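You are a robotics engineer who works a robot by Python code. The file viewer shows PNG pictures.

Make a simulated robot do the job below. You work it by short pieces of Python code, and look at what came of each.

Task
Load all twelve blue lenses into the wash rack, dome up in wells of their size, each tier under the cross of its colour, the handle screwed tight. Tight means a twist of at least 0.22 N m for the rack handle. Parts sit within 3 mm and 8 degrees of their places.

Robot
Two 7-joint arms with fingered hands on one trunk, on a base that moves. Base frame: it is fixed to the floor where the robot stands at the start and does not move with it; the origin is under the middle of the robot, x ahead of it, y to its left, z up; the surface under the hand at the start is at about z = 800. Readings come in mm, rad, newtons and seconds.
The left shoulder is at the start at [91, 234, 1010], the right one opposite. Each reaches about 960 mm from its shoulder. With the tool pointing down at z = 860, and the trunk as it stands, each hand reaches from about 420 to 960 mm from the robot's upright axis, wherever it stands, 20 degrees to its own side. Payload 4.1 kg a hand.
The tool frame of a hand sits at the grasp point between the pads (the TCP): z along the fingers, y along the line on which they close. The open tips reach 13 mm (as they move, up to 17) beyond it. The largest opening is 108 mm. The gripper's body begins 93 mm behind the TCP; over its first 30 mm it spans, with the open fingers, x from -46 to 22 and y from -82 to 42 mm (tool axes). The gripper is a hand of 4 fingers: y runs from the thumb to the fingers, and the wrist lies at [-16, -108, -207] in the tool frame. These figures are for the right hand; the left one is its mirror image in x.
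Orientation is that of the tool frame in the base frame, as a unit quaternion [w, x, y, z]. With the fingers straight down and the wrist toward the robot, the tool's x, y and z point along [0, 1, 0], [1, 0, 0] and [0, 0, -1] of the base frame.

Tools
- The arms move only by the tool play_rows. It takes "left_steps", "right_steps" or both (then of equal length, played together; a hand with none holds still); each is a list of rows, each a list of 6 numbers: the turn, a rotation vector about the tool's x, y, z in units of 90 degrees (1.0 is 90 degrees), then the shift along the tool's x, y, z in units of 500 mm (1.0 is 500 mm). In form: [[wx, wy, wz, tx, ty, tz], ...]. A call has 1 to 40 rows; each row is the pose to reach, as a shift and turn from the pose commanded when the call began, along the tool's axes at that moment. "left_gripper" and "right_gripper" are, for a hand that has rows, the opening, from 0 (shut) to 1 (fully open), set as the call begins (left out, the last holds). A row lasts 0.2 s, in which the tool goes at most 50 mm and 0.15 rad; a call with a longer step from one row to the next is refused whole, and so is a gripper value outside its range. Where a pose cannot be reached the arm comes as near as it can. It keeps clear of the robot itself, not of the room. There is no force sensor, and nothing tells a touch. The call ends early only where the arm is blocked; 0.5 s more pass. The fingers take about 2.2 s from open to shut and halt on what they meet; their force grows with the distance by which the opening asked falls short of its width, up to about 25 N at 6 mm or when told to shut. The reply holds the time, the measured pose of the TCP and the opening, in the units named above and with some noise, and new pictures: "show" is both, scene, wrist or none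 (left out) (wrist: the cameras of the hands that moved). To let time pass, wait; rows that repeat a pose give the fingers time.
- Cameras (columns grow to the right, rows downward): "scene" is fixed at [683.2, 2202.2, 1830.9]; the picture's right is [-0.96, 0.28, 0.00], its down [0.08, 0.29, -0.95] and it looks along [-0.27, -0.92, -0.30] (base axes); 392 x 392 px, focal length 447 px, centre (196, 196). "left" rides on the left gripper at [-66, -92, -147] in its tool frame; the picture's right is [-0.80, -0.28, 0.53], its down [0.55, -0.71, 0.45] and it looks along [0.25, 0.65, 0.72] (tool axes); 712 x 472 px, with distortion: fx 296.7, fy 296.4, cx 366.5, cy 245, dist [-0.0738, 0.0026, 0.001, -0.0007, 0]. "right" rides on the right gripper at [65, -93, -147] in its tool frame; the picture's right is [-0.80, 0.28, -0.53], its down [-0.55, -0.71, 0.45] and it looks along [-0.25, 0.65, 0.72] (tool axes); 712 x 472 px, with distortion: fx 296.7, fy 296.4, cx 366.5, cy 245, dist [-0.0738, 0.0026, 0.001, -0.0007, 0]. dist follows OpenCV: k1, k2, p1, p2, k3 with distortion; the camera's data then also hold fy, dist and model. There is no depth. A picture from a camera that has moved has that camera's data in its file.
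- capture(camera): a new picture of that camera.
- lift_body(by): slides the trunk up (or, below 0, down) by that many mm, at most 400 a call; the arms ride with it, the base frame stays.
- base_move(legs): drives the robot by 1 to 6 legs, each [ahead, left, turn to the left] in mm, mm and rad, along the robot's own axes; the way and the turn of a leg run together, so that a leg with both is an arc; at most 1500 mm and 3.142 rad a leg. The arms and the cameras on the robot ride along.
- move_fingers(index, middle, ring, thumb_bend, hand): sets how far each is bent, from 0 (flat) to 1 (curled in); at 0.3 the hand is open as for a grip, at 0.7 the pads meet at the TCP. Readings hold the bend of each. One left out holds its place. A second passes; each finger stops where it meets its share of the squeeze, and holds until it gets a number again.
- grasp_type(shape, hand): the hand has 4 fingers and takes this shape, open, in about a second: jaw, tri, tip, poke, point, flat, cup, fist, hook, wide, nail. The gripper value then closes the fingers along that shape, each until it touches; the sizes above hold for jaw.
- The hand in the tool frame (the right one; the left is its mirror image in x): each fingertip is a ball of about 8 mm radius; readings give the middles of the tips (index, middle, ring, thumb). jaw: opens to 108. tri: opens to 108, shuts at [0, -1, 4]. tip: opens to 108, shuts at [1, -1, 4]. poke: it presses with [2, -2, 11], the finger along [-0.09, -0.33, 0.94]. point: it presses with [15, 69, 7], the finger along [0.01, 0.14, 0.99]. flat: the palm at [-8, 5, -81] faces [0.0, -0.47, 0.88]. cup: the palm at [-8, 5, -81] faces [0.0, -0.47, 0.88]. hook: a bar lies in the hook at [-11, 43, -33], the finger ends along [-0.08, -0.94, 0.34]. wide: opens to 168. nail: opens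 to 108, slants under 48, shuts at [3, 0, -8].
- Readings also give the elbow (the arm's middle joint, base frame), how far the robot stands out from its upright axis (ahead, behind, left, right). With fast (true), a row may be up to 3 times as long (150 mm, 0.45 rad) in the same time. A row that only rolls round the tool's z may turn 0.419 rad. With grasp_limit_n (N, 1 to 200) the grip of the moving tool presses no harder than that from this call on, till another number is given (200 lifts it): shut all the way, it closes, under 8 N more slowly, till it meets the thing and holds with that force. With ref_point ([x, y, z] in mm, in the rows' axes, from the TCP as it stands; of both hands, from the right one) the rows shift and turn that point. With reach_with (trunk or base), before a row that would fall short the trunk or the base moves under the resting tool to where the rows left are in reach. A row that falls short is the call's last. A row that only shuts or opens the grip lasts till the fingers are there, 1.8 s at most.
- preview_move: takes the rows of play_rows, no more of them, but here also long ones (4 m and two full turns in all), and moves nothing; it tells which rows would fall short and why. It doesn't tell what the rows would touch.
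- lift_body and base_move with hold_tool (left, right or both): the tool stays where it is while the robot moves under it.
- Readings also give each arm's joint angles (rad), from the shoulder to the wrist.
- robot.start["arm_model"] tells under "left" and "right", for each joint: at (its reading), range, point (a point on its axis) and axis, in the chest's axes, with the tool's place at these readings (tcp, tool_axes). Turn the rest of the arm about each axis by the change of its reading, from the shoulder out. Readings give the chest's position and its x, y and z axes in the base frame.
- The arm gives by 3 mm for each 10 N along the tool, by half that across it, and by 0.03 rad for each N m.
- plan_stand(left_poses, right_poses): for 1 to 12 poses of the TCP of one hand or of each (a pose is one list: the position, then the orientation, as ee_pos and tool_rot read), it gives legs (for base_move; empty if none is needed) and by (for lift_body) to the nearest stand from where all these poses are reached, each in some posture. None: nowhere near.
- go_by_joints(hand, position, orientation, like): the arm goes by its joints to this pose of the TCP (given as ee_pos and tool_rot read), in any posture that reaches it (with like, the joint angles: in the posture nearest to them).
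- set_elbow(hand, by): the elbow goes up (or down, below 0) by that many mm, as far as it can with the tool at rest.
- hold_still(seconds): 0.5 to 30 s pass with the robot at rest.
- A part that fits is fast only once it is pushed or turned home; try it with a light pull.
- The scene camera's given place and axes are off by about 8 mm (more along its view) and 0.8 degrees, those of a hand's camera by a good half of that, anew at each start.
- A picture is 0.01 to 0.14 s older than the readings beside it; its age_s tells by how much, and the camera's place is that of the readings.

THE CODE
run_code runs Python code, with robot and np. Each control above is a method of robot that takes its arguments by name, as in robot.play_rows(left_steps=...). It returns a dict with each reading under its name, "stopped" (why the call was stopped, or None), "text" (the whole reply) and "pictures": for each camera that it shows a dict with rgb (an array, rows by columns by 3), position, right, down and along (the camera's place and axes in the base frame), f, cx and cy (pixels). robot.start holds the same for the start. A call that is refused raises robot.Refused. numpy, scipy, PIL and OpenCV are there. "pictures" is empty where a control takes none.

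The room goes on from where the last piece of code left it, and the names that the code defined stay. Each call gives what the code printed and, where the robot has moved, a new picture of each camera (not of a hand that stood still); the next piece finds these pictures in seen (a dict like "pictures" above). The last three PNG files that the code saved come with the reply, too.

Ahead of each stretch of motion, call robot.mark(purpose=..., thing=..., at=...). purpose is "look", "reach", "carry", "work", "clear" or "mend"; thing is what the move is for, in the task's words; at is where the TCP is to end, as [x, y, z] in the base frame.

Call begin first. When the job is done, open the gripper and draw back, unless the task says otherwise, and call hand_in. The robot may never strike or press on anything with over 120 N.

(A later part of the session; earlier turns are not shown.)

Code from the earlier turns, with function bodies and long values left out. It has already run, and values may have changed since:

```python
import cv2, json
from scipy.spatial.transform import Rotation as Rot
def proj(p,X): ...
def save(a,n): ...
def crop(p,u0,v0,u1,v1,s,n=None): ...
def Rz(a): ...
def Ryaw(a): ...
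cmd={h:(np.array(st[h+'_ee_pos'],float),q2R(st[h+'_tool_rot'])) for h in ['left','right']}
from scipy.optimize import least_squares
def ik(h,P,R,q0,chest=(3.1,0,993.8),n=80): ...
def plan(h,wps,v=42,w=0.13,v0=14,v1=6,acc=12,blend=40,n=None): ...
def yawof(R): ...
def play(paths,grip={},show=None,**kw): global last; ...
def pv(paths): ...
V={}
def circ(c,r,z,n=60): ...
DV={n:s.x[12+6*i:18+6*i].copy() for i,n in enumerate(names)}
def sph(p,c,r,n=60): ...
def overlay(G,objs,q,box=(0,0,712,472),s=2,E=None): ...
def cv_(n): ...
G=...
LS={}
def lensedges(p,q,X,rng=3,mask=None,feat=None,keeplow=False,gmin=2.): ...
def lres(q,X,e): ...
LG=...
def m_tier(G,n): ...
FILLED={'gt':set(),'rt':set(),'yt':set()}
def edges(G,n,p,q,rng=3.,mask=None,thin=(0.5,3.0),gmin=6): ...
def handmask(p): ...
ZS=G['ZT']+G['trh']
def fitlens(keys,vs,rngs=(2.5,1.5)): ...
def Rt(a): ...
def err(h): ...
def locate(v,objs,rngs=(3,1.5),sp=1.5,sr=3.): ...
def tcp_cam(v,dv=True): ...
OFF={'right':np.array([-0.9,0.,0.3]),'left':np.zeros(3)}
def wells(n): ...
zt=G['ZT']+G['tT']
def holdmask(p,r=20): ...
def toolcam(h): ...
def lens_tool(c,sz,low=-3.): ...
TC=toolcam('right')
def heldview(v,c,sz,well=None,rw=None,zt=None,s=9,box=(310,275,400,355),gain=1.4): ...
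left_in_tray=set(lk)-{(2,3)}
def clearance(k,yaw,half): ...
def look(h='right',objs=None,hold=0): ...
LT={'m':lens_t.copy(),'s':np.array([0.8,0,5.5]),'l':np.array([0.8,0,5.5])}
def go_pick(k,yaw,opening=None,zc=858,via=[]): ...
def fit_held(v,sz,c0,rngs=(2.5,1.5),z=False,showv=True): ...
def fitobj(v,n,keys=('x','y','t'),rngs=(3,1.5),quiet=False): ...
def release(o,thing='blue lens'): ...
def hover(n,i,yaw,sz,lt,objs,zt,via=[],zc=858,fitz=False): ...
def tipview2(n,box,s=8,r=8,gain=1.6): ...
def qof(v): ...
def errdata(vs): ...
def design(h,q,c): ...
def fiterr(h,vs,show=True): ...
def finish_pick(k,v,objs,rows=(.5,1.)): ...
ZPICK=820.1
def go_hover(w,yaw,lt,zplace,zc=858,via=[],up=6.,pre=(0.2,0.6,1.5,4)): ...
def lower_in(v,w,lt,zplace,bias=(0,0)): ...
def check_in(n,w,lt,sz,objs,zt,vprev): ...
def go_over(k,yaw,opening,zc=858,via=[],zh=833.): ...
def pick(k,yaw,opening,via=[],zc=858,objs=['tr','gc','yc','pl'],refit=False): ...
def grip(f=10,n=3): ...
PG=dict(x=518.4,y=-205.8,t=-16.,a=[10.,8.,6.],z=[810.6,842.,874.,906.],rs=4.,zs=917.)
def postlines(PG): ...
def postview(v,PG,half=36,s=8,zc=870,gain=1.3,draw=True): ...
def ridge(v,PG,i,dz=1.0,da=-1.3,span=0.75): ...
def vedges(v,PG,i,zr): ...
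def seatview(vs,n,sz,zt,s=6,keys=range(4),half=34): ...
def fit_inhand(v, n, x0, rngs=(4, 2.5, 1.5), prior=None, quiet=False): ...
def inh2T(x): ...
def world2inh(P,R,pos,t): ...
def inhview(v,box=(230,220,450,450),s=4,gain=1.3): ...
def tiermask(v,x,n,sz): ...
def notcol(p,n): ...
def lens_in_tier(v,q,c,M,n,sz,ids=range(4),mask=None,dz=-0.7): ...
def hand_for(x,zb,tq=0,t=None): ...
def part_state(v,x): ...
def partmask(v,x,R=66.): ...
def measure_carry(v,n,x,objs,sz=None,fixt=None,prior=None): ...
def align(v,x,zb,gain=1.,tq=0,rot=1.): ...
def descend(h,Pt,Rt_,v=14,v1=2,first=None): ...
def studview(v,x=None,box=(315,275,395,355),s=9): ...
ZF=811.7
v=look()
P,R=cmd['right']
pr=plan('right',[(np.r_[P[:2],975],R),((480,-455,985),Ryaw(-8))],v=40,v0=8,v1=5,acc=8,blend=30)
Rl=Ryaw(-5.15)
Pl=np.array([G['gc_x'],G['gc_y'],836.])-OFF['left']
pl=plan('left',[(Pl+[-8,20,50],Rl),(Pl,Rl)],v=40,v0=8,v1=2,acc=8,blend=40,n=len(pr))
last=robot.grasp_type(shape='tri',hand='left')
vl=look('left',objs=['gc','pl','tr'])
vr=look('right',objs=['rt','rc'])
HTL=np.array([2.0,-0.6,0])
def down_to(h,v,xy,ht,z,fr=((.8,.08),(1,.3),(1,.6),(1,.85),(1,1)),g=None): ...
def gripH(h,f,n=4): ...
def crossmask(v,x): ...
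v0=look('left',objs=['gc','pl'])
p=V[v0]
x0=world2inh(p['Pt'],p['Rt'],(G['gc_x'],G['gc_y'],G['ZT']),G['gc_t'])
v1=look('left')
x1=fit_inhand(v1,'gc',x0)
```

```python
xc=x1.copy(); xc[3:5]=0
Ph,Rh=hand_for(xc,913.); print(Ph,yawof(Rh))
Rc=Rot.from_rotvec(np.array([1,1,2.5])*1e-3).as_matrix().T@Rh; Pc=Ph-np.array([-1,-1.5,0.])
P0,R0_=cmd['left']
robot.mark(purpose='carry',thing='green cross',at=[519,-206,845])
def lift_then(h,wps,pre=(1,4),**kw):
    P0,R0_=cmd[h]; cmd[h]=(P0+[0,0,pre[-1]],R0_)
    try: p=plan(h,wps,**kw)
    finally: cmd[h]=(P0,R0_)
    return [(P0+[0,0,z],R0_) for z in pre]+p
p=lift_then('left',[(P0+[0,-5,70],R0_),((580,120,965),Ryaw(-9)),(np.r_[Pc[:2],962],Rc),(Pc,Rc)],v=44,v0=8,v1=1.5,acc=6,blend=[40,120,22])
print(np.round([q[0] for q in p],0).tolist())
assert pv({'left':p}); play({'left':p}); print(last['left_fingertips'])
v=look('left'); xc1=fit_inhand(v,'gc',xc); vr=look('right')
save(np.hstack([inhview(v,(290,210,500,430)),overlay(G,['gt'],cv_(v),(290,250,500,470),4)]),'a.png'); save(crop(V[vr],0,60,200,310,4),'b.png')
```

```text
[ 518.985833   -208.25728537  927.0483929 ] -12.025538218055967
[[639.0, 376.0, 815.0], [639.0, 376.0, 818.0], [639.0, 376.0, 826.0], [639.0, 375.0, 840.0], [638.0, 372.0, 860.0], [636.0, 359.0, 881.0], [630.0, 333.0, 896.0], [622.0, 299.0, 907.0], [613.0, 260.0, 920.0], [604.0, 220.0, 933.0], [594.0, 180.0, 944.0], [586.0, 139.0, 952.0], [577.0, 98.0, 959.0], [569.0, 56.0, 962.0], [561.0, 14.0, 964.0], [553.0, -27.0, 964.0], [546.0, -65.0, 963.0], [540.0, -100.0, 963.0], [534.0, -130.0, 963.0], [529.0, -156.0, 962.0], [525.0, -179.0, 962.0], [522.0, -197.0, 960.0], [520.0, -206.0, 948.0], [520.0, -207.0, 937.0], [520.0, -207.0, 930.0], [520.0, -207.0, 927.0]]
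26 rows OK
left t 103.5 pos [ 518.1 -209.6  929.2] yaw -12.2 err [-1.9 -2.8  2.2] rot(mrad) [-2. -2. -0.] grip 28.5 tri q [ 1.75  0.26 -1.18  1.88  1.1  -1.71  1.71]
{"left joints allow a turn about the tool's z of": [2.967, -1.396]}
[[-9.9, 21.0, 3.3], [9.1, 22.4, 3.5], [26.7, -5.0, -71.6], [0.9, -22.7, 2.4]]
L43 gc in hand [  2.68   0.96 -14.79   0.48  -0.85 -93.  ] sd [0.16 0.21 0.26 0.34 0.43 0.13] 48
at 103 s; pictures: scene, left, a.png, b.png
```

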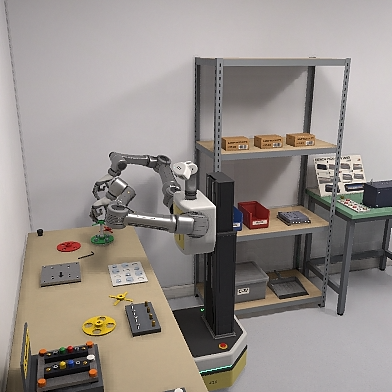

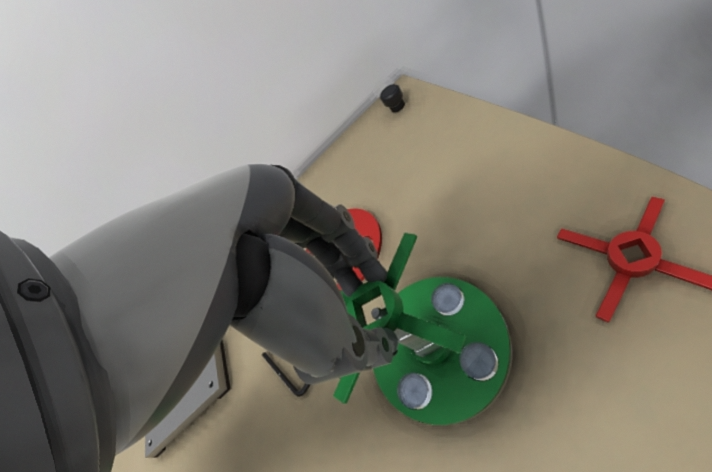

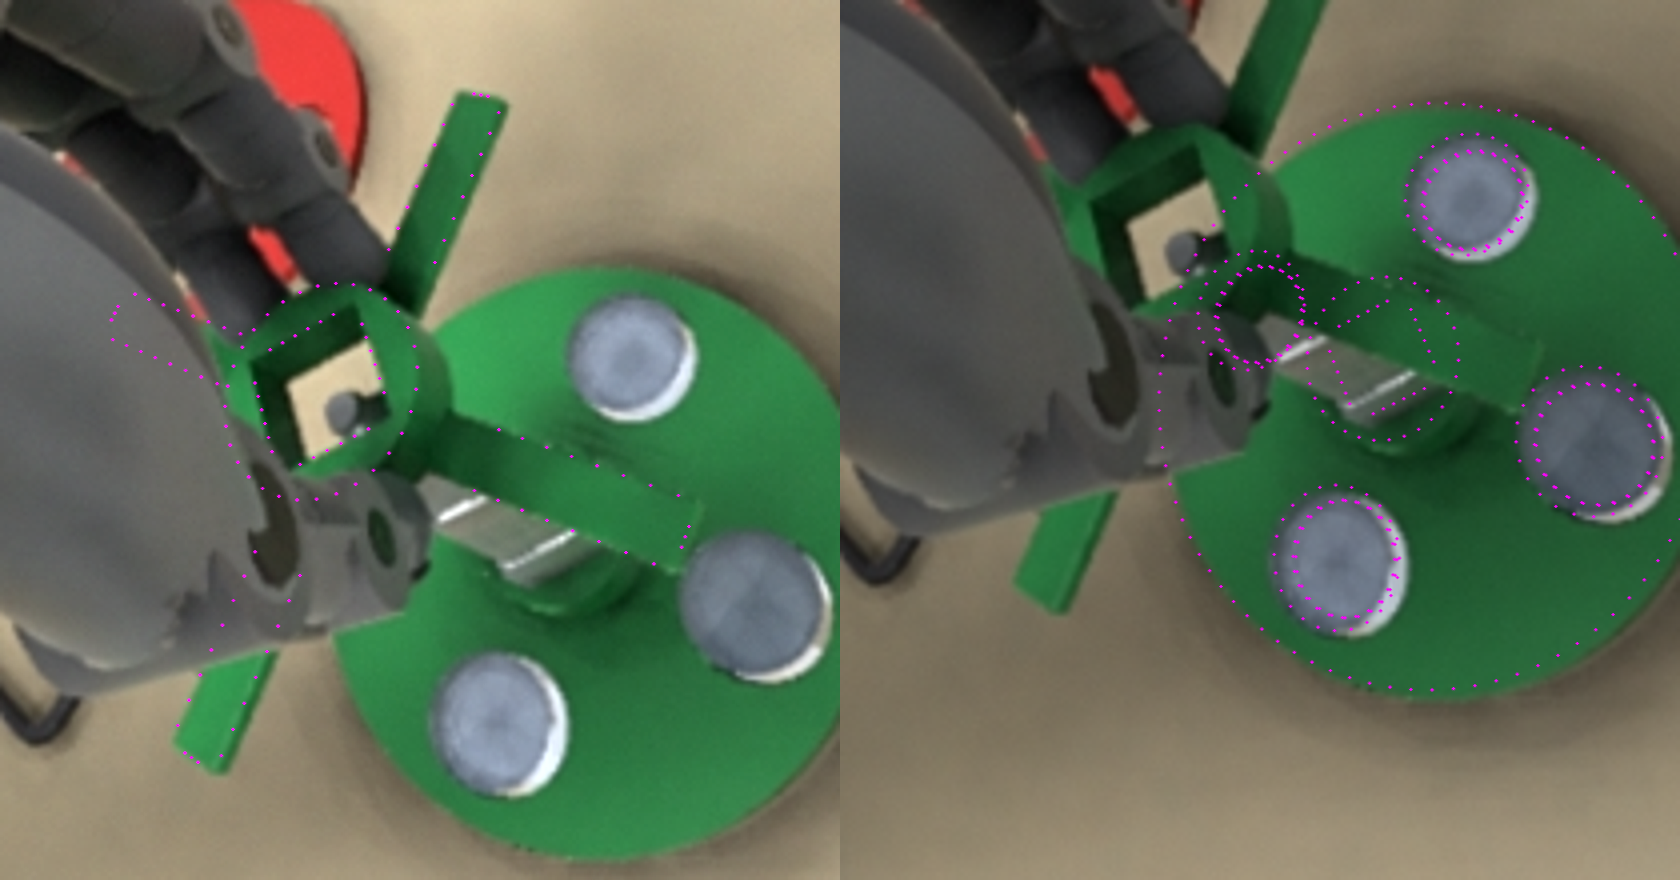

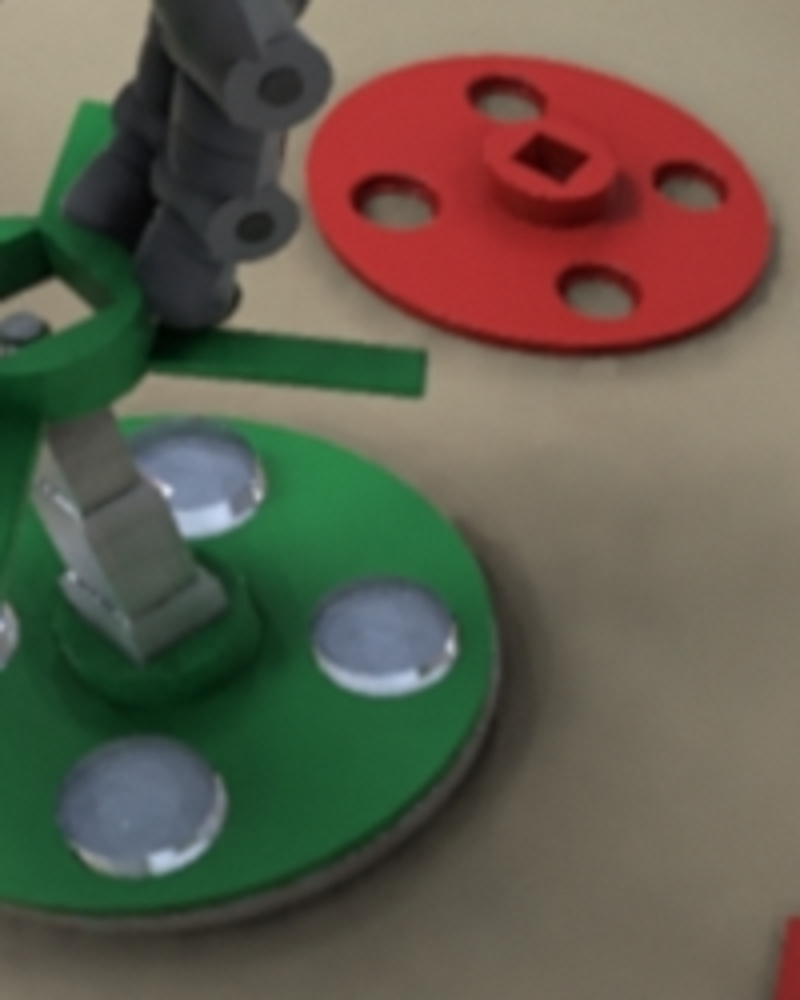

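```python
FILLED['gt']={0,1,2,3}
V[v]['mask']=crossmask(v,xc1); locate(v,['gt','rc','rt'],rngs=(5,3))
x=measure_carry(v,'gc',xc1,['gt','rc','rt']); a=studview(v,box=(340,275,450,385),s=7)
xc=(x+x1)/2; xc[3:5]=[0.2,-0.4]; xc[5]=x[5]
Pt,Rt_=align(v,xc,849.,gain=0.8); descend('left',Pt,Rt_,v=18)
v2=look('left'); x=measure_carry(v2,'gc',xc,['gt','rc','rt']); vr=look('right')
save(np.hstack([a,studview(v2,box=(320,245,430,355),s=7)]),'a.png'); save(crop(V[vr],0,110,160,310,5)*1.3,'b.png')
```

```text
L43 gc in hand [  2.69   0.94 -14.8    0.47  -0.88 -93.  ] sd [0.16 0.21 0.26 0.34 0.43 0.13] 48
L43 true [ 519.7 -209.2  929.2] -cmd [-0.3 -2.5  2.1] [ 0.1 -1.7 -0.9] sd [0.3  0.26 0.35 1.9  1.98 0.77]
part: off post [ 0.72 -0.8 ] bottom z 914.4 turn err -1.01 tilt [ 0.12 -0.9 ]
corr [ -0.56   0.79 -65.74] [-0.38  0.04  1.02]
left t 105.8 pos [ 516.7 -207.8  864.5] yaw -11.3 err [-2.7 -1.8  3.2] rot(mrad) [-5.  3. -2.] grip 29.1 tri q [ 1.66  0.24 -1.27  1.92  0.99 -1.68  1.77]
{"left joints allow a turn about the tool's z of": [3.316, -1.571]}
L45 gc in hand [  2.44   1.2  -14.37   1.52  -0.69 -92.61] sd [0.18 0.25 0.28 0.41 0.66 0.12] 38
L45 true [ 518.3 -207.2  864.7] -cmd [-1.1 -1.2  3.4] [ 0.2  2.4 -3.6] sd [0.17 0.14 0.35 1.87 1.54 0.8 ]
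part: off post [-1.12  0.91] bottom z 850.3 turn err 0.23 tilt [ 1.47 -0.55]
at 106 s; pictures: scene, left, a.png, b.png
```

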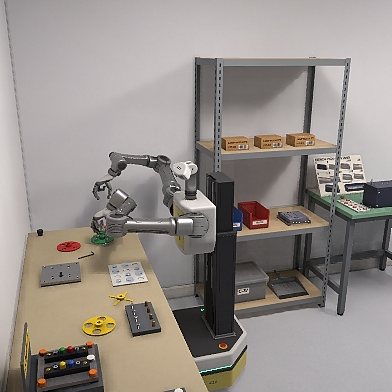

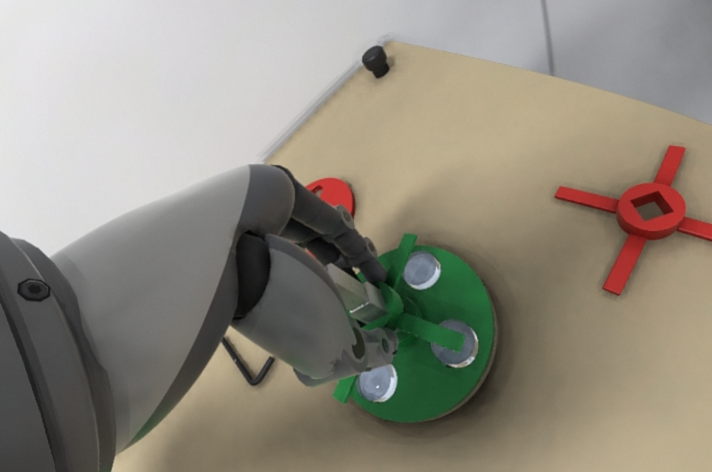

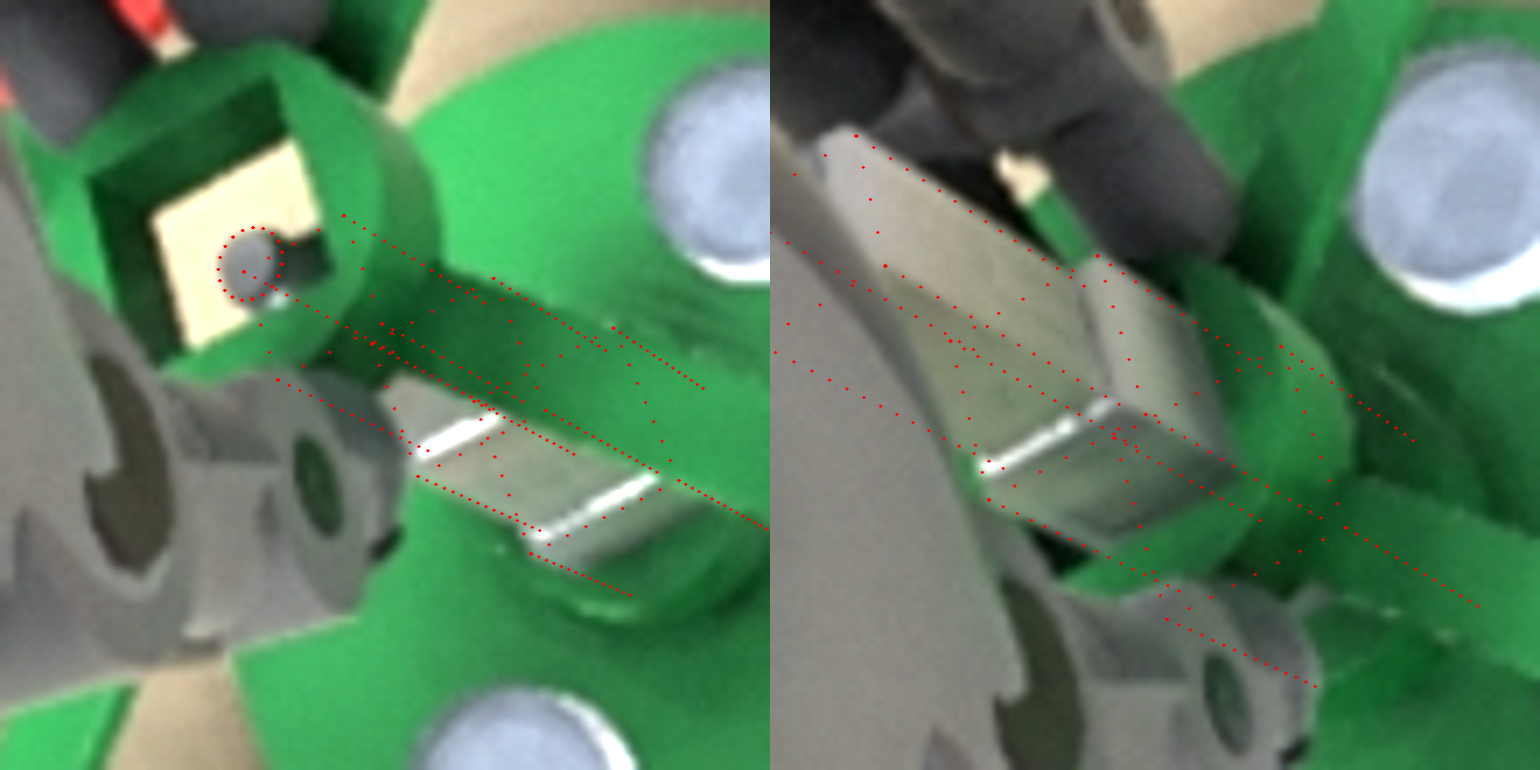

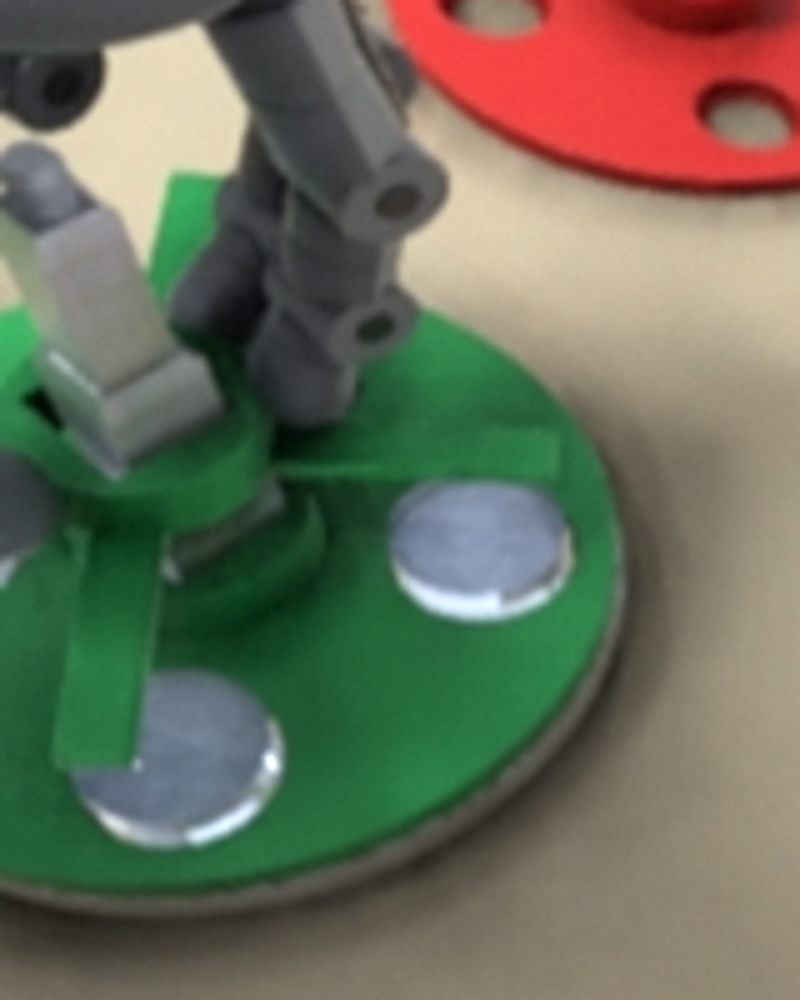

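```python
xc[:3]=(xc[:3]+x[:3])/2; xc[3:5]=[0.6,-0.5]; xc[5]=x[5]
Pt,Rt_=align(v2,xc,837.,gain=0.9); descend('left',Pt,Rt_,v=5,first=3)
v3=look('left'); x=measure_carry(v3,'gc',xc,['gt','rc','rt']); vr=look('right')
save(np.hstack([inhview(v3,(290,210,500,430)),np.clip(crop(V[vr],0,110,160,330,4)*1.3,0,255)]),'a.png')
```

```text
corr [  0.71  -0.83 -13.3 ] [-0.19 -0.6  -0.23]
left t 107.1 pos [ 519.  -208.4  850.1] yaw -11.4 err [-1.1 -1.6  2.1] rot(mrad) [-1.  1.  0.] grip 28.4 tri q [ 1.65  0.24 -1.3   1.92  0.97 -1.66  1.79]
{"left joints allow a turn about the tool's z of": [3.316, -1.571]}
L47 gc in hand [  2.73   1.01 -14.46   0.1   -2.   -93.  ] sd [0.16 0.25 0.28 0.42 0.64 0.16] 42
L47 true [ 519.2 -208.8  851.1] -cmd [-1.  -2.   3.1] [1.7 0.  0.3] sd [0.16 0.13 0.35 1.89 1.51 0.84]
part: off post [ 0.19 -0.5 ] bottom z 836.6 turn err -0.17 tilt [-0.92 -1.46]
at 107 s; pictures: scene, left, a.png
```

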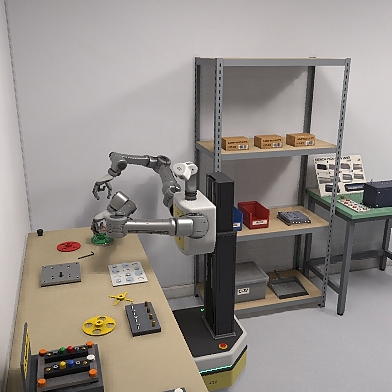

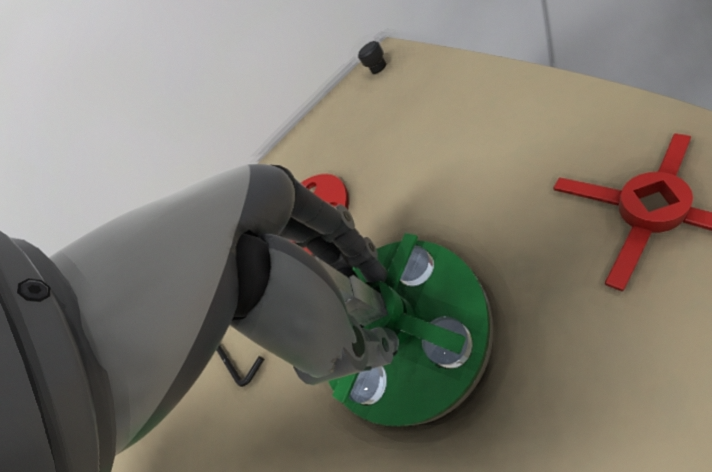

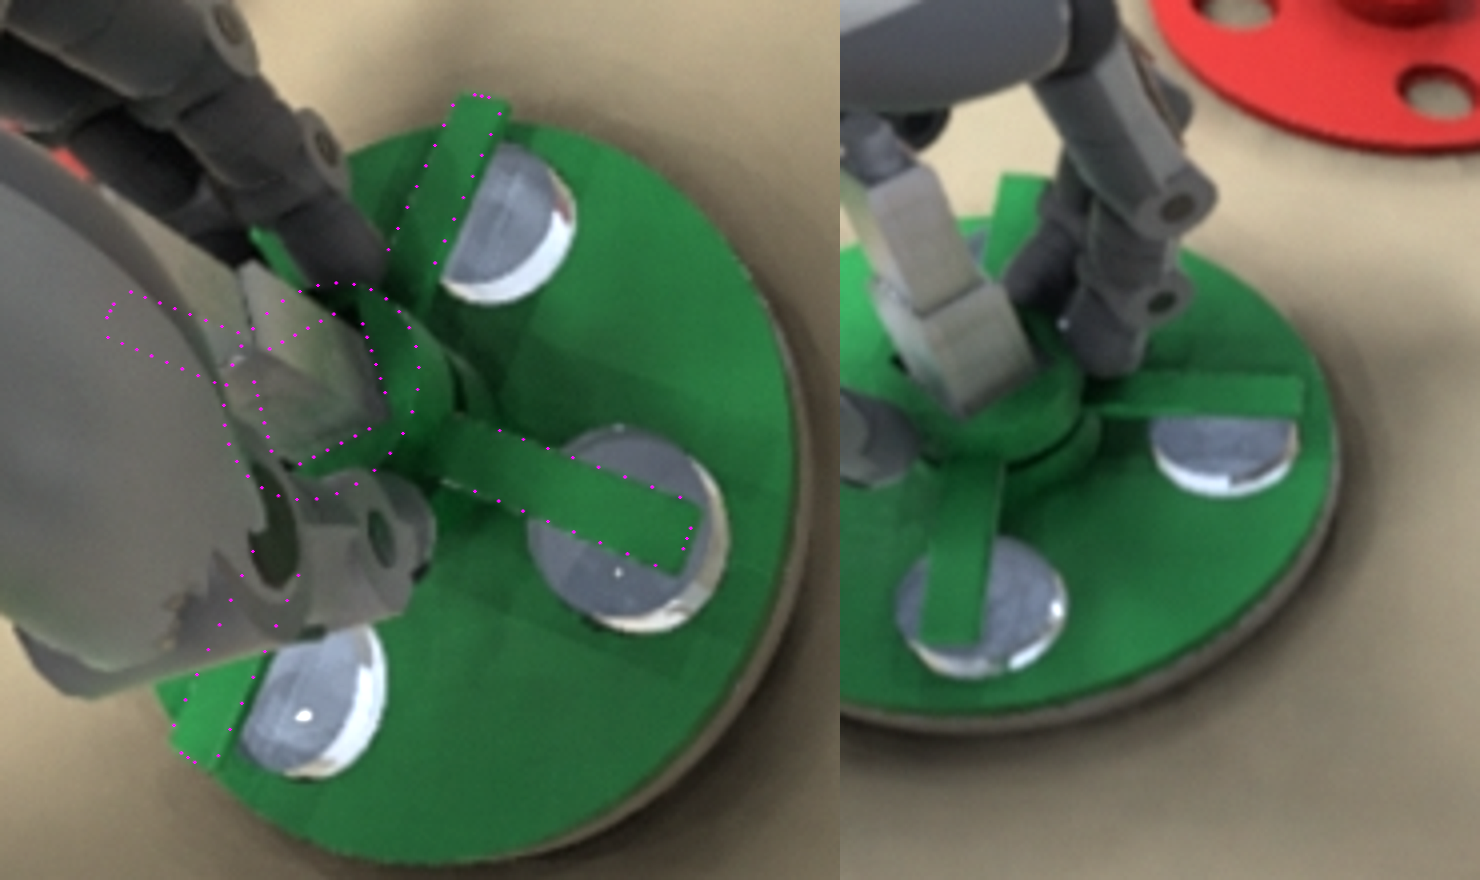

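```python
P,R=cmd['left']
play({'left':[(P-[0,0,z],R) for z in(2.5,5,6.6,7.3)]})
v4=look('left'); x=measure_carry(v4,'gc',x,['gt','rc','rt']); vr=look('right')
a=np.clip(crop(V[vr],0,110,160,330,4)*1.3,0,255)
robot.mark(purpose='clear',thing='green cross',at=[519,-206,950])
P,R=cmd['left']; play({'left':[(P+[0,0,.7],R)]*3},grip={'left':0.42}); print(last['left_fingertips'])
v5=look('left'); vr=look('right')
save(np.hstack([a,np.clip(crop(V[vr],0,110,160,330,4)*1.3,0,255),np.clip(crop(V[v5],310,210,510,430,4)*1.3,0,255)]),'a.png')
```

```text
left t 108.4 pos [ 519.1 -208.2  845.1] yaw -11.4 err [-1.  -1.4  4.4] rot(mrad) [-3. -1. -1.] grip 30.2 tri q [ 1.64  0.24 -1.31  1.92  0.95 -1.65  1.79]
{"left joints allow a turn about the tool's z of": [3.316, -1.571]}
L49 gc in hand [  2.41   2.58 -12.04   1.6   -1.68 -92.94] sd [0.18 0.31 0.43 0.45 0.66 0.15] 37
L49 true [ 519.9 -208.9  845.8] -cmd [-0.3 -2.1  5.1] [-0.1 -1.7 -0.3] sd [0.15 0.12 0.33 1.82 1.42 0.82]
part: off post [-0.73 -0.6 ] bottom z 833.7 turn err -0.13 tilt [ 0.51 -1.33]
left t 109.9 pos [ 516.9 -209.6  843.2] yaw -11.3 err [-3.2 -2.8  1.8] rot(mrad) [-2.  1.  2.] grip 46.4 tri q [ 1.64  0.24 -1.31  1.92  0.95 -1.65  1.8 ]
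{"left joints allow a turn about the tool's z of": [3.316, -1.571]}
[[-9.0, 30.5, 3.8], [9.0, 31.1, 4.1], [26.5, -7.0, -60.4], [2.8, -31.1, 2.5]]
at 110 s; pictures: scene, left
```

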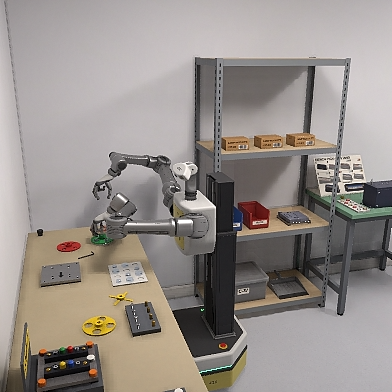

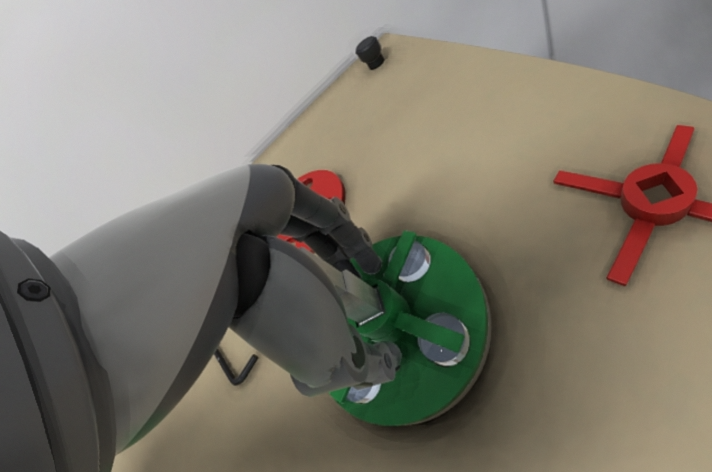

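```python
G.update(gc_x=PG['x'],gc_y=PG['y'],gc_z=ZF+G['hZ'],gc_t=PG['t'])
V[v5]['mask']=crossmask(v5,xc); locate(v5,['gt','rc','rt']); V[v5]['mask']=None
DV[vr]=DV['R40'].copy()
print(V[vr]['position'],V['R40']['position']); locate(vr,['rt','rc'])
A=np.clip(overlay(G,['gc'],cv_(vr),(0,110,160,330),4)*1.3,0,255); B=np.clip(overlay(G,['gc'],cv_(v5),(310,210,510,430),4)*1.3,0,255)
save(np.hstack([a,A,B]),'d.png')
g0=dict(G); fitobj([v5,vr],'gc',('x','y','z','rx','ry','t')); G.update(g0); G['gc_rx']=G['gc_ry']=0.
```

```text
[ 398.5 -376.8 1132.5] [ 397.6 -377.3 1133. ]
gc {'x': 519.03, 'y': -206.06, 'z': 831.84, 'rx': 0.75, 'ry': 0.22, 't': -14.74} moved [ 0.33 -0.46  1.4   0.75  0.22 -0.54] sd [0.15 0.1  0.22 0.33 0.37 0.12] 105 0.28
at 110 s; pictures: none, as the robot has not moved
```

View /workdir/runs/start0/d.png

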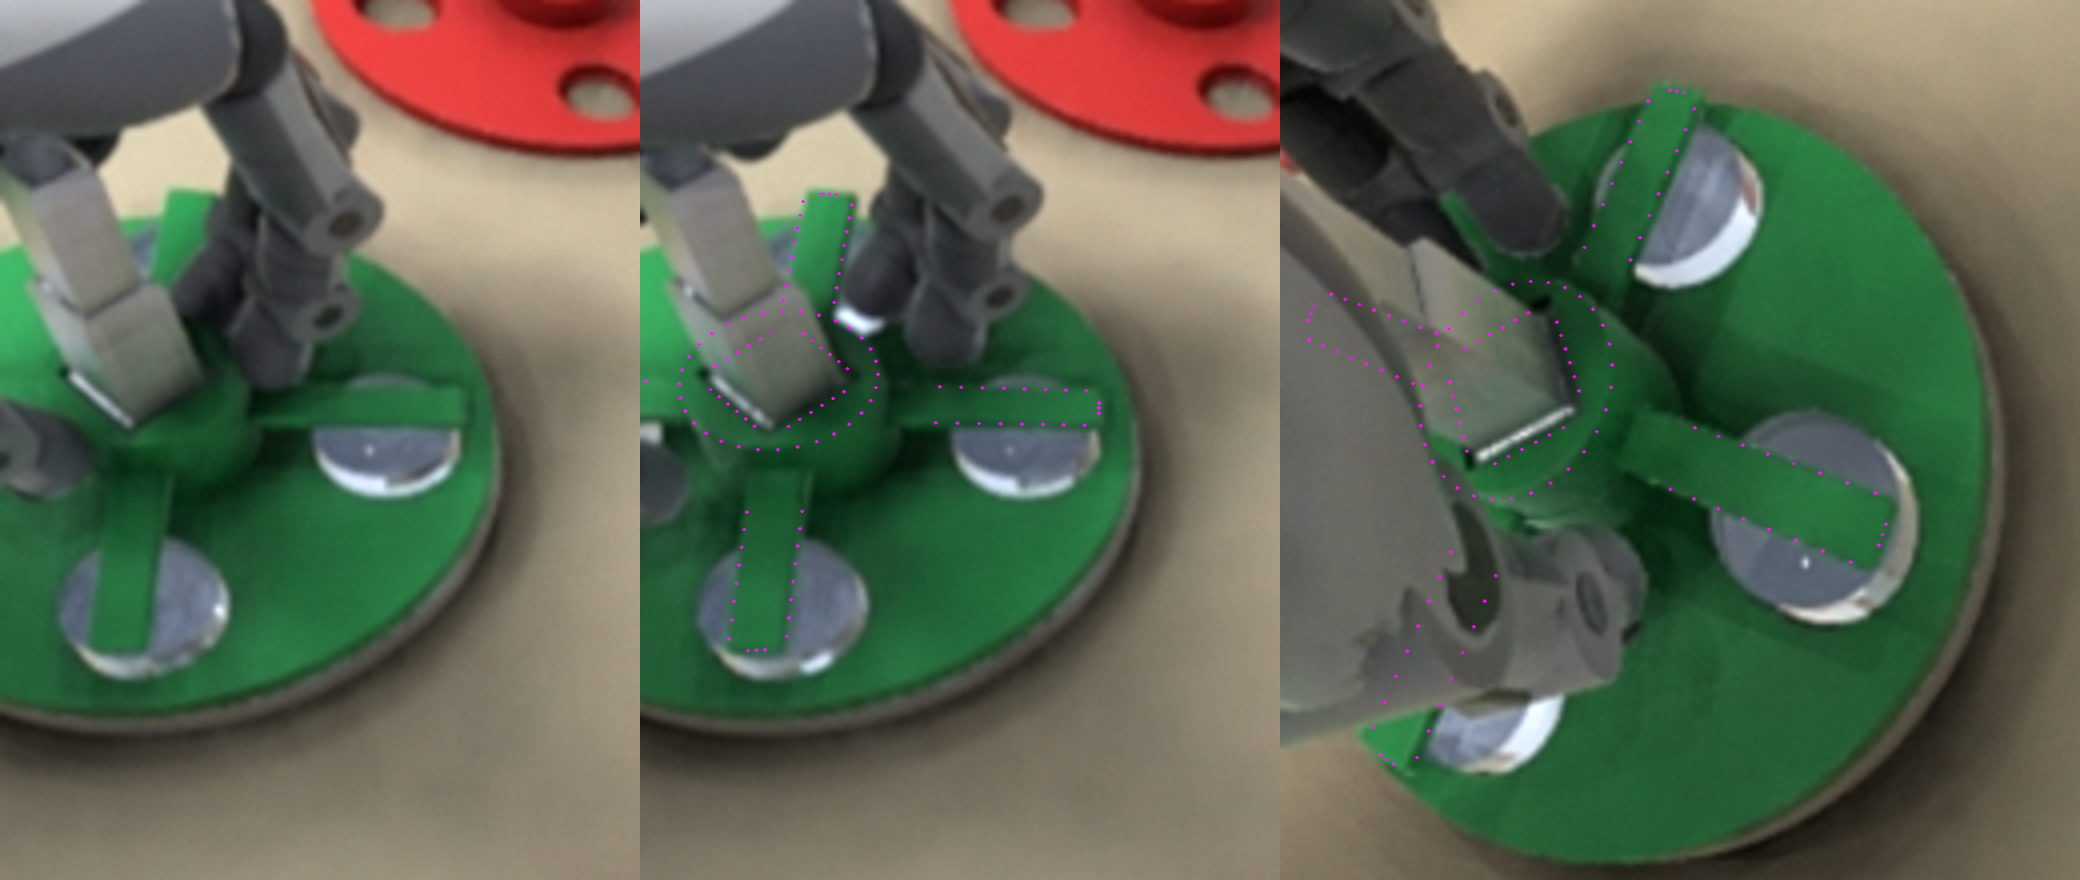

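```python
G['gc_z']=831.8
print(left_in_tray)
for k in((0,3),(2,2),(1,1),(0,0)):
    print(k,[(y,round(float(clearance(k,y,15)),1),round(float(ik('right',(*LS[k][:2],820),Ryaw(y),qof('R16'))[2]),2)) for y in range(-30,70,10)])
W=wells('rt'); print(np.round(W,1))
for i,y in((0,-5),(1,26),(2,-20),(3,8)):
    q,e,m,j,el=ik('right',(*W[i],820),Ryaw(y),qof('R40')); print(i,y,round(e,1),round(m,2),j,np.round(q,2))
```

```text
{(2, 1), (0, 0), (1, 1), (0, 3), (0, 2), (2, 2), (1, 0), (1, 3)}
(0, 3) [(-30, 6.0, 0.57), (-20, 3.2, 0.62), (-10, 1.7, 0.67), (0, 1.7, 0.71), (10, 3.1, 0.75), (20, 5.8, 0.72), (30, 9.3, 0.71), (40, 7.0, 0.71), (50, 3.8, 0.73), (60, 1.7, 0.51)]
(2, 2) [(-30, 21.2, 0.41), (-20, 21.2, 0.44), (-10, 22.5, 0.48), (0, 24.4, 0.53), (10, 19.8, 0.57), (20, 15.3, 0.62), (30, 10.9, 0.63), (40, 6.9, 0.61), (50, 3.7, 0.6), (60, 1.6, 0.62)]
(1, 1) [(-30, 5.8, 0.31), (-20, 3.1, 0.36), (-10, 1.6, 0.41), (0, 1.5, 0.45), (10, 3.0, 0.5), (20, 5.7, 0.54), (30, 9.2, 0.59), (40, 7.1, 0.62), (50, 3.9, 0.66), (60, 1.8, 0.68)]
(0, 0) [(-30, 5.9, 0.17), (-20, 3.2, 0.23), (-10, 1.6, 0.29), (0, 1.6, 0.34), (10, 3.0, 0.39), (20, 5.6, 0.44), (30, 9.2, 0.48), (40, 13.3, 0.51), (50, 17.6, 0.54), (60, 22.1, 0.45)]
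[[ 730.9 -145.3]
 [ 671.2 -151.1]
 [ 677.1 -210.8]
 [ 736.8 -204.9]]
0 -5 0.0 0.93 6 [ 1.65  0.9  -1.55  1.44 -1.88  1.07 -2.03]
1 26 0.0 0.36 7 [ 1.61  1.09 -1.57  1.62 -1.64  0.79 -2.64]
2 -20 0.0 0.79 6 [ 1.69  1.05 -1.6   1.67 -1.95  1.22 -1.71]
3 8 0.0 0.54 7 [ 1.59  1.05 -1.56  1.41 -1.72  0.88 -2.46]
at 110 s; pictures: none, as the robot has not moved
```

```python
P,R=cmd['left']
pl=plan('left',[(np.r_[P[:2],985],R),((590,200,985),Ryaw(5)),((600,634,900),Ryaw(28.3))],v=46,v0=8,v1=5,acc=9,blend=[30,150])
k=(0,3); LT['s']=np.array([0.9,0.4,5.2]); R=Ryaw(30); OFF['right']=np.array([-0.5,0.5,1.])
Pg=np.r_[LS[k][:2]-(R@LT['s'])[:2],833]-OFF['right']
pr=plan('right',[((500,-120,985),Ryaw(8)),(np.r_[Pg[:2],865],R),(Pg,R)],v=42,v0=8,v1=2,acc=8,blend=[100,22])
print(len(pl),len(pr))
nd=9
robot.mark(purpose='clear',thing='green cross',at=[600,634,900])
pr_=[cmd['right']]*nd+pr
assert pv({'left':pl,'right':pr_})
for i in range(0,len(pr_),2): print(np.round(pl[min(i,len(pl)-1)][0]),np.round(pr_[i][0]))
```

```text
27 21
30 rows OK
[ 520. -207.  851.] [ 480. -455.  985.]
[ 520. -207.  897.] [ 480. -455.  985.]
[ 521. -201.  975.] [ 480. -455.  985.]
[ 536. -116.  985.] [ 480. -455.  985.]
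[551. -27. 985.] [ 480. -455.  985.]
[566.  61. 985.] [ 482. -427.  985.]
[579. 150. 982.] [ 485. -367.  985.]
[588. 239. 973.] [ 490. -284.  985.]
[593. 328. 960.] [ 495. -200.  985.]
[595. 416. 943.] [ 498. -117.  974.]
[597. 503. 926.] [497. -37. 948.]
[599. 570. 913.] [495.  40. 913.]
[600. 613. 904.] [493. 104. 885.]
[600. 634. 900.] [492. 144. 861.]
[600. 634. 900.] [492. 148. 836.]
at 110 s; pictures: scene
```

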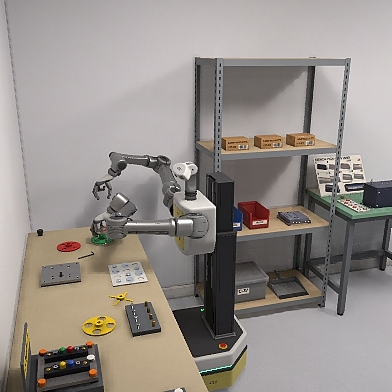

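```python
def finish_pick(k,v,objs,f=10,lo=13,hi=3.5):
    sz=LS[k][2]; p=V[v]; P,R=cmd['right']
    d=np.r_[LS[k][:2]-(p['Pt']+p['Rt']@LT[sz])[:2],0]; dz=ZPICK-p['Pt'][2]; print('corr',np.round(d,1),round(dz,1))
    d=d*0.85
    play({'right':[(P+d*a+[0,0,dz*f_],R) for a,f_ in((.8,.1),(1,.4),(1,.75),(1,.95),(1,1))]}); v=look(objs=objs); p=V[v]
    c=(np.r_[LS[k][:2],ZS+LG[sz][1]]-p['Pt'])@p['Rt']; print('lens in tool',np.round(c,1),last['right_fingertips'])
    assert np.linalg.norm(c[:2]-LT[sz][:2])<2.5 and p['Pt'][2]<821.1, 'check'
    grip(f,3)
    if last['right_grip_width']>2*LG[sz][0]-4.6:
        print('more time'); play({'right':[cmd['right']]*2}); print(last['right_fingertips'])
    v1=look(objs=objs); left_in_tray.discard(k)
    lt=np.r_[LT[sz][:2],V[v1]['Pt'][2]-ZS-LG[sz][1]]
    save(np.hstack([heldview(v,lt,sz),heldview(v1,lt,sz)]),'a.png')
    assert 2*LG[sz][0]-lo<last['right_grip_width']<2*LG[sz][0]-hi,'grip?'
    return v,v1,lt
ZPICK=820.0
robot.mark(purpose='reach',thing='blue lens',at=list(np.round(np.r_[Pg[:2],820],1)))
pr_=[cmd['right']]*7+pr
assert pv({'left':pl,'right':pr_}); play({'left':pl,'right':pr_},grip={'right':0.29})
look('left',objs=['yt'])
v=look(objs=['tr','yc','pl']); fitlens([k],[v])
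v0,v1,lt=finish_pick(k,v,['tr','yc','pl'],f=8)
```

```text
28 rows OK
left t 116.5 pos [598.1 632.3 899.4] yaw 28.2 err [-1.9 -1.7 -0.6] rot(mrad) [-2.  1. -3.] grip 46.5 tri q [ 0.96  1.78 -0.96  1.79  1.3  -1.07  0.93]
right t 116.5 pos [488.6 146.9 835.3] yaw 29.9 err [-3.1 -1.2  3.3] rot(mrad) [-3.  2. -2.] grip 31.2 tri q [ 1.88  0.49 -1.47  1.83 -1.92  1.14 -1.78]
{"left joints allow a turn about the tool's z of": [1.92, -2.443], "right joints allow a turn about the tool's z of": [6.283, -0.698]}
L53 true [598.7 635.1 899.5] -cmd [-1.3  1.1 -0.5] [ 0.9  4.  -1.8] sd [0.19 0.19 0.24]
R54 true [489.4 148.1 834.6] -cmd [-2.4 -0.   2.6] [-2.2  2.  -2.3] sd [0.05 0.06 0.09]
(0, 3) s [491.1 149.7] 44 0.12
corr [1.9 0.7 0. ] -14.6
right t 117.8 pos [494.  148.  819.8] yaw 29.9 err [ 0.7 -0.7  2.4] rot(mrad) [-2.  1. -2.] grip 31.3 tri q [ 1.86  0.47 -1.48  1.82 -1.95  1.13 -1.76]
{"right joints allow a turn about the tool's z of": [6.109, -0.698]}
R55 true [492.5 148.9 820.1] -cmd [-0.8  0.2  2.7] [-1.1  1.2 -2.9] sd [0.05 0.06 0.1 ]
lens in tool [ 1.4 -0.8  4.9] [[9.0, 22.9, 5.0], [-8.2, 22.1, 4.0], [-26.8, -8.0, -59.1], [-1.4, -23.7, 3.1]]
right t 119.9 pos [493.8 148.2 819.7] yaw 29.9 err [ 0.5 -0.5  2.3] rot(mrad) [-2.  1. -2.] grip 15.3 tri q [ 1.86  0.47 -1.48  1.82 -1.95  1.13 -1.76]
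{"right joints allow a turn about the tool's z of": [6.109, -0.698]}
[[10.1, 13.5, 4.5], [-9.2, 14.6, 3.9], [-26.6, -5.9, -68.9], [-0.2, -16.9, 3.3]]
R56 true [492.4 149.1 819.9] -cmd [-0.9  0.4  2.6] [-1.4  1.5 -2.5] sd [0.05 0.06 0.1 ]
at 120 s; pictures: scene, right, left, a.png
```

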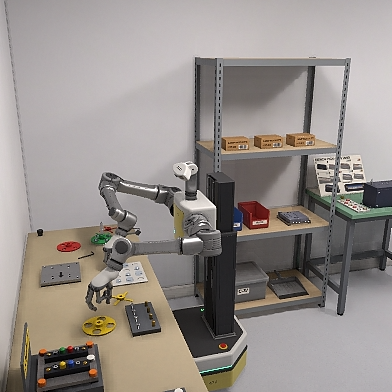

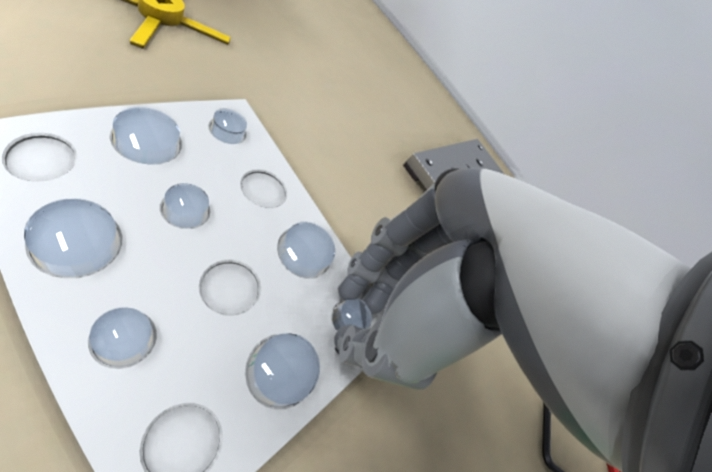

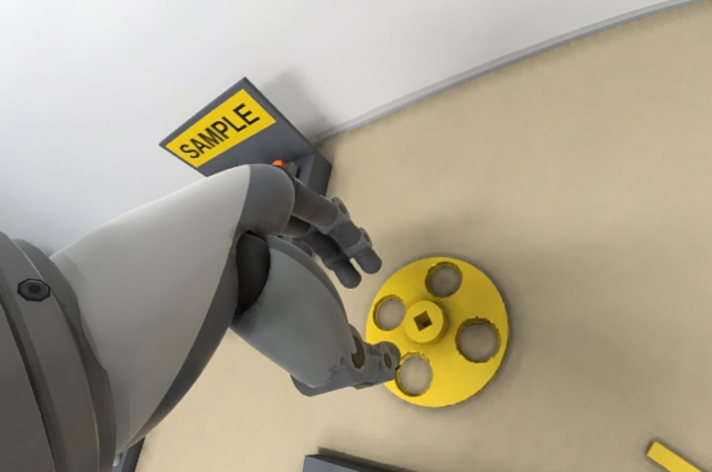

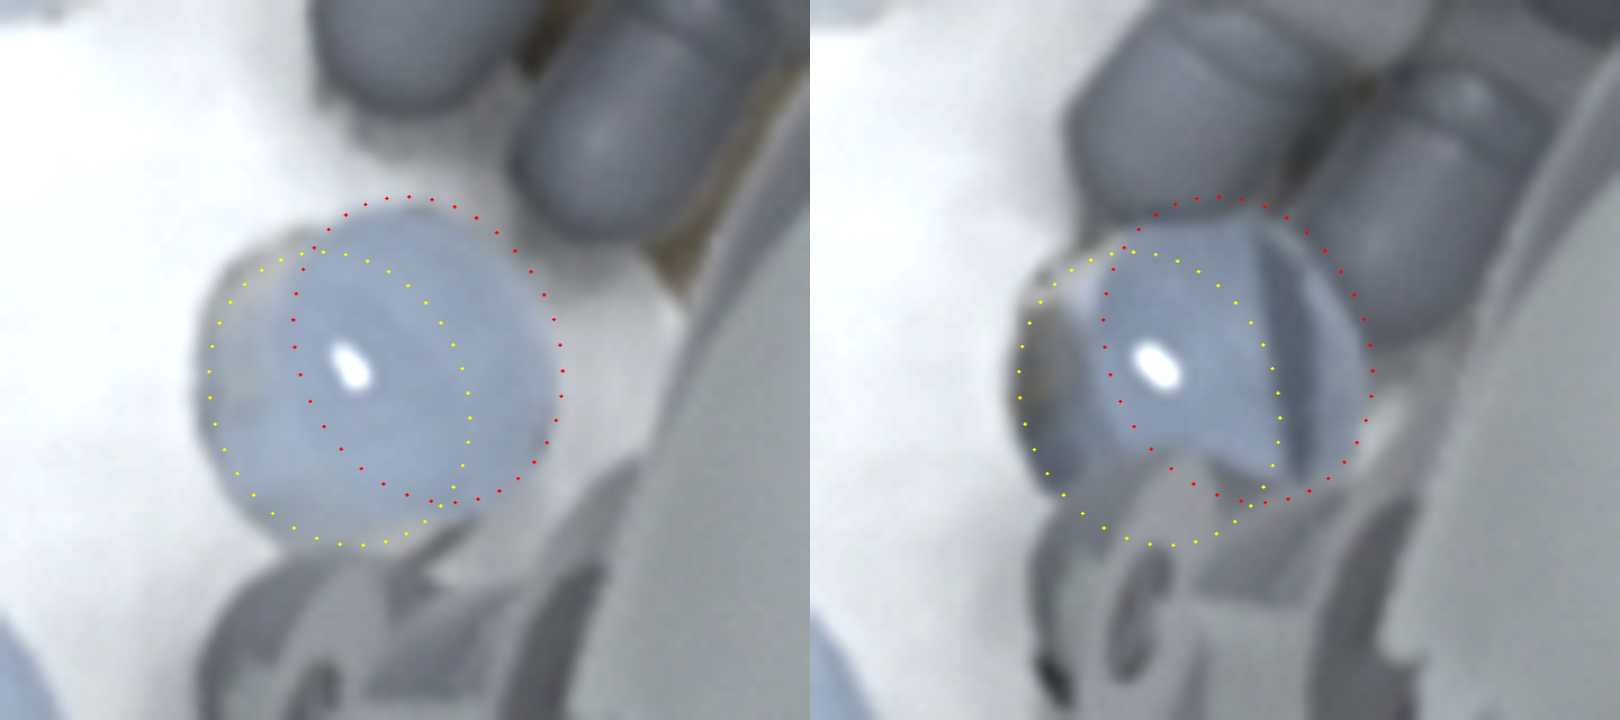

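```python
def fit_held(v,sz,c0,n='rt',rngs=(2.5,1.5)):
    p=V[v]; r=LG[sz][0]; m=np.zeros((472,712),np.uint8); img=p['rgb'].astype(float); c=np.array(c0,float)
    cv2.fillPoly(m,[np.array([(712,245),(485,165),(440,190),(430,245),(400,265),(384,295),(378,325),(366,340),(366,472),(712,472)],np.int32)],1)
    d=np.sqrt(max((r+5.6)**2-9.2**2,1))
    for t,rr in(((c[0]+8.7,c[1]+d,4),8.6),((c[0]-9.7,c[1]+d,4),8.6),((c[0]-1.3,c[1]-r-6,3),9.5),((-1,c[1]-r-12,-12),11),((-1,c[1]-r-18,-30),12)):
        cv2.fillConvexPoly(m,cv2.convexHull(proj(TC,sph(TC,np.array(t),rr)).astype(np.int32)),1)
    feat=img[:,:,2]-0.6*img[:,:,0]+0.2*img[:,:,1] if n=='rt' else img[:,:,2]*1.2-0.5*img[:,:,0]
    for rng in rngs:
        X=lens_tool(c,sz); e=lensedges(p,TC,X,rng,mask=m,keeplow=True,feat=feat,gmin=2.5)
        if e is None: print('no edges'); return c
        s=least_squares(lambda x:np.r_[lres(TC,lens_tool(np.r_[x,c[2]],sz),e),(x-c0[:2])*.6],c[:2],loss='cauchy',f_scale=.4); c[:2]=s.x
    print(v,'held',np.round(c,2),len(s.fun),round(np.median(np.abs(s.fun)),2))
    return c
def hover(n,i,yaw,sz,lt,objs,zt,via=[],zc=858,keys=('x','y')):
    w=wells(n)[i]; go_hover(w,yaw,lt,zt+15,zc,via); v=look(objs=objs,hold=LG[sz][0]+4.5)
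    fitobj(v,n,keys); w=wells(n)[i]; lt=fit_held(v,sz,lt,n); p=V[v]
    print('lens-well',np.round((p['Pt']+p['Rt']@lt)-np.r_[w,zt+12.4],2),last['right_fingertips'])
    save(np.hstack([heldview(v1,lt,sz),heldview(v,lt,sz,w,G[n+'w'],zt)]),'a.png')
    return v,w,lt
fitobj(['R34','R35','R36','R37','R40','R44'] if False else ['R34','R35','R36','R37','R40'],'rt',('x','y','t'))
OFF['right']=np.array([0.,0.,1.8]); lt[:2]=[1.2,-0.2]
v2,w,lt=hover('rt',1,26,'s',lt,['rt','pl'],zt)
```

```text
rt {'x': 704.0, 'y': -178.04, 't': 5.57} moved [-0.02 -0.01 -0.06] sd [0.03 0.03 0.05] 1184 0.12
19 rows OK
right t 124.2 pos [ 671.5 -152.6  826.5] yaw 26.0 err [-0.5 -0.5  2.1] rot(mrad) [-1.  3. -0.] grip 13.1 tri q [ 1.58  1.11 -1.5   1.63 -1.65  0.83 -2.64]
{"right joints allow a turn about the tool's z of": [6.109, -0.175]}
R57 true [ 672.4 -151.4  825.2] -cmd [0.4 0.7 0.9] [-1.2  0.8  2. ] sd [0.1  0.15 0.15]
rt {'x': 703.97, 'y': -178.07} moved [-0.03 -0.03] sd [0.09 0.07] 34 0.11
R57 held [ 1.58 -0.55  4.74] 31 0.36
lens-well [-0.05  0.9   2.92] [[10.4, 12.8, 4.7], [-10.0, 13.0, 3.8], [-27.1, -4.9, -70.4], [-0.2, -16.9, 3.3]]
at 124 s; pictures: scene, right, a.png
```

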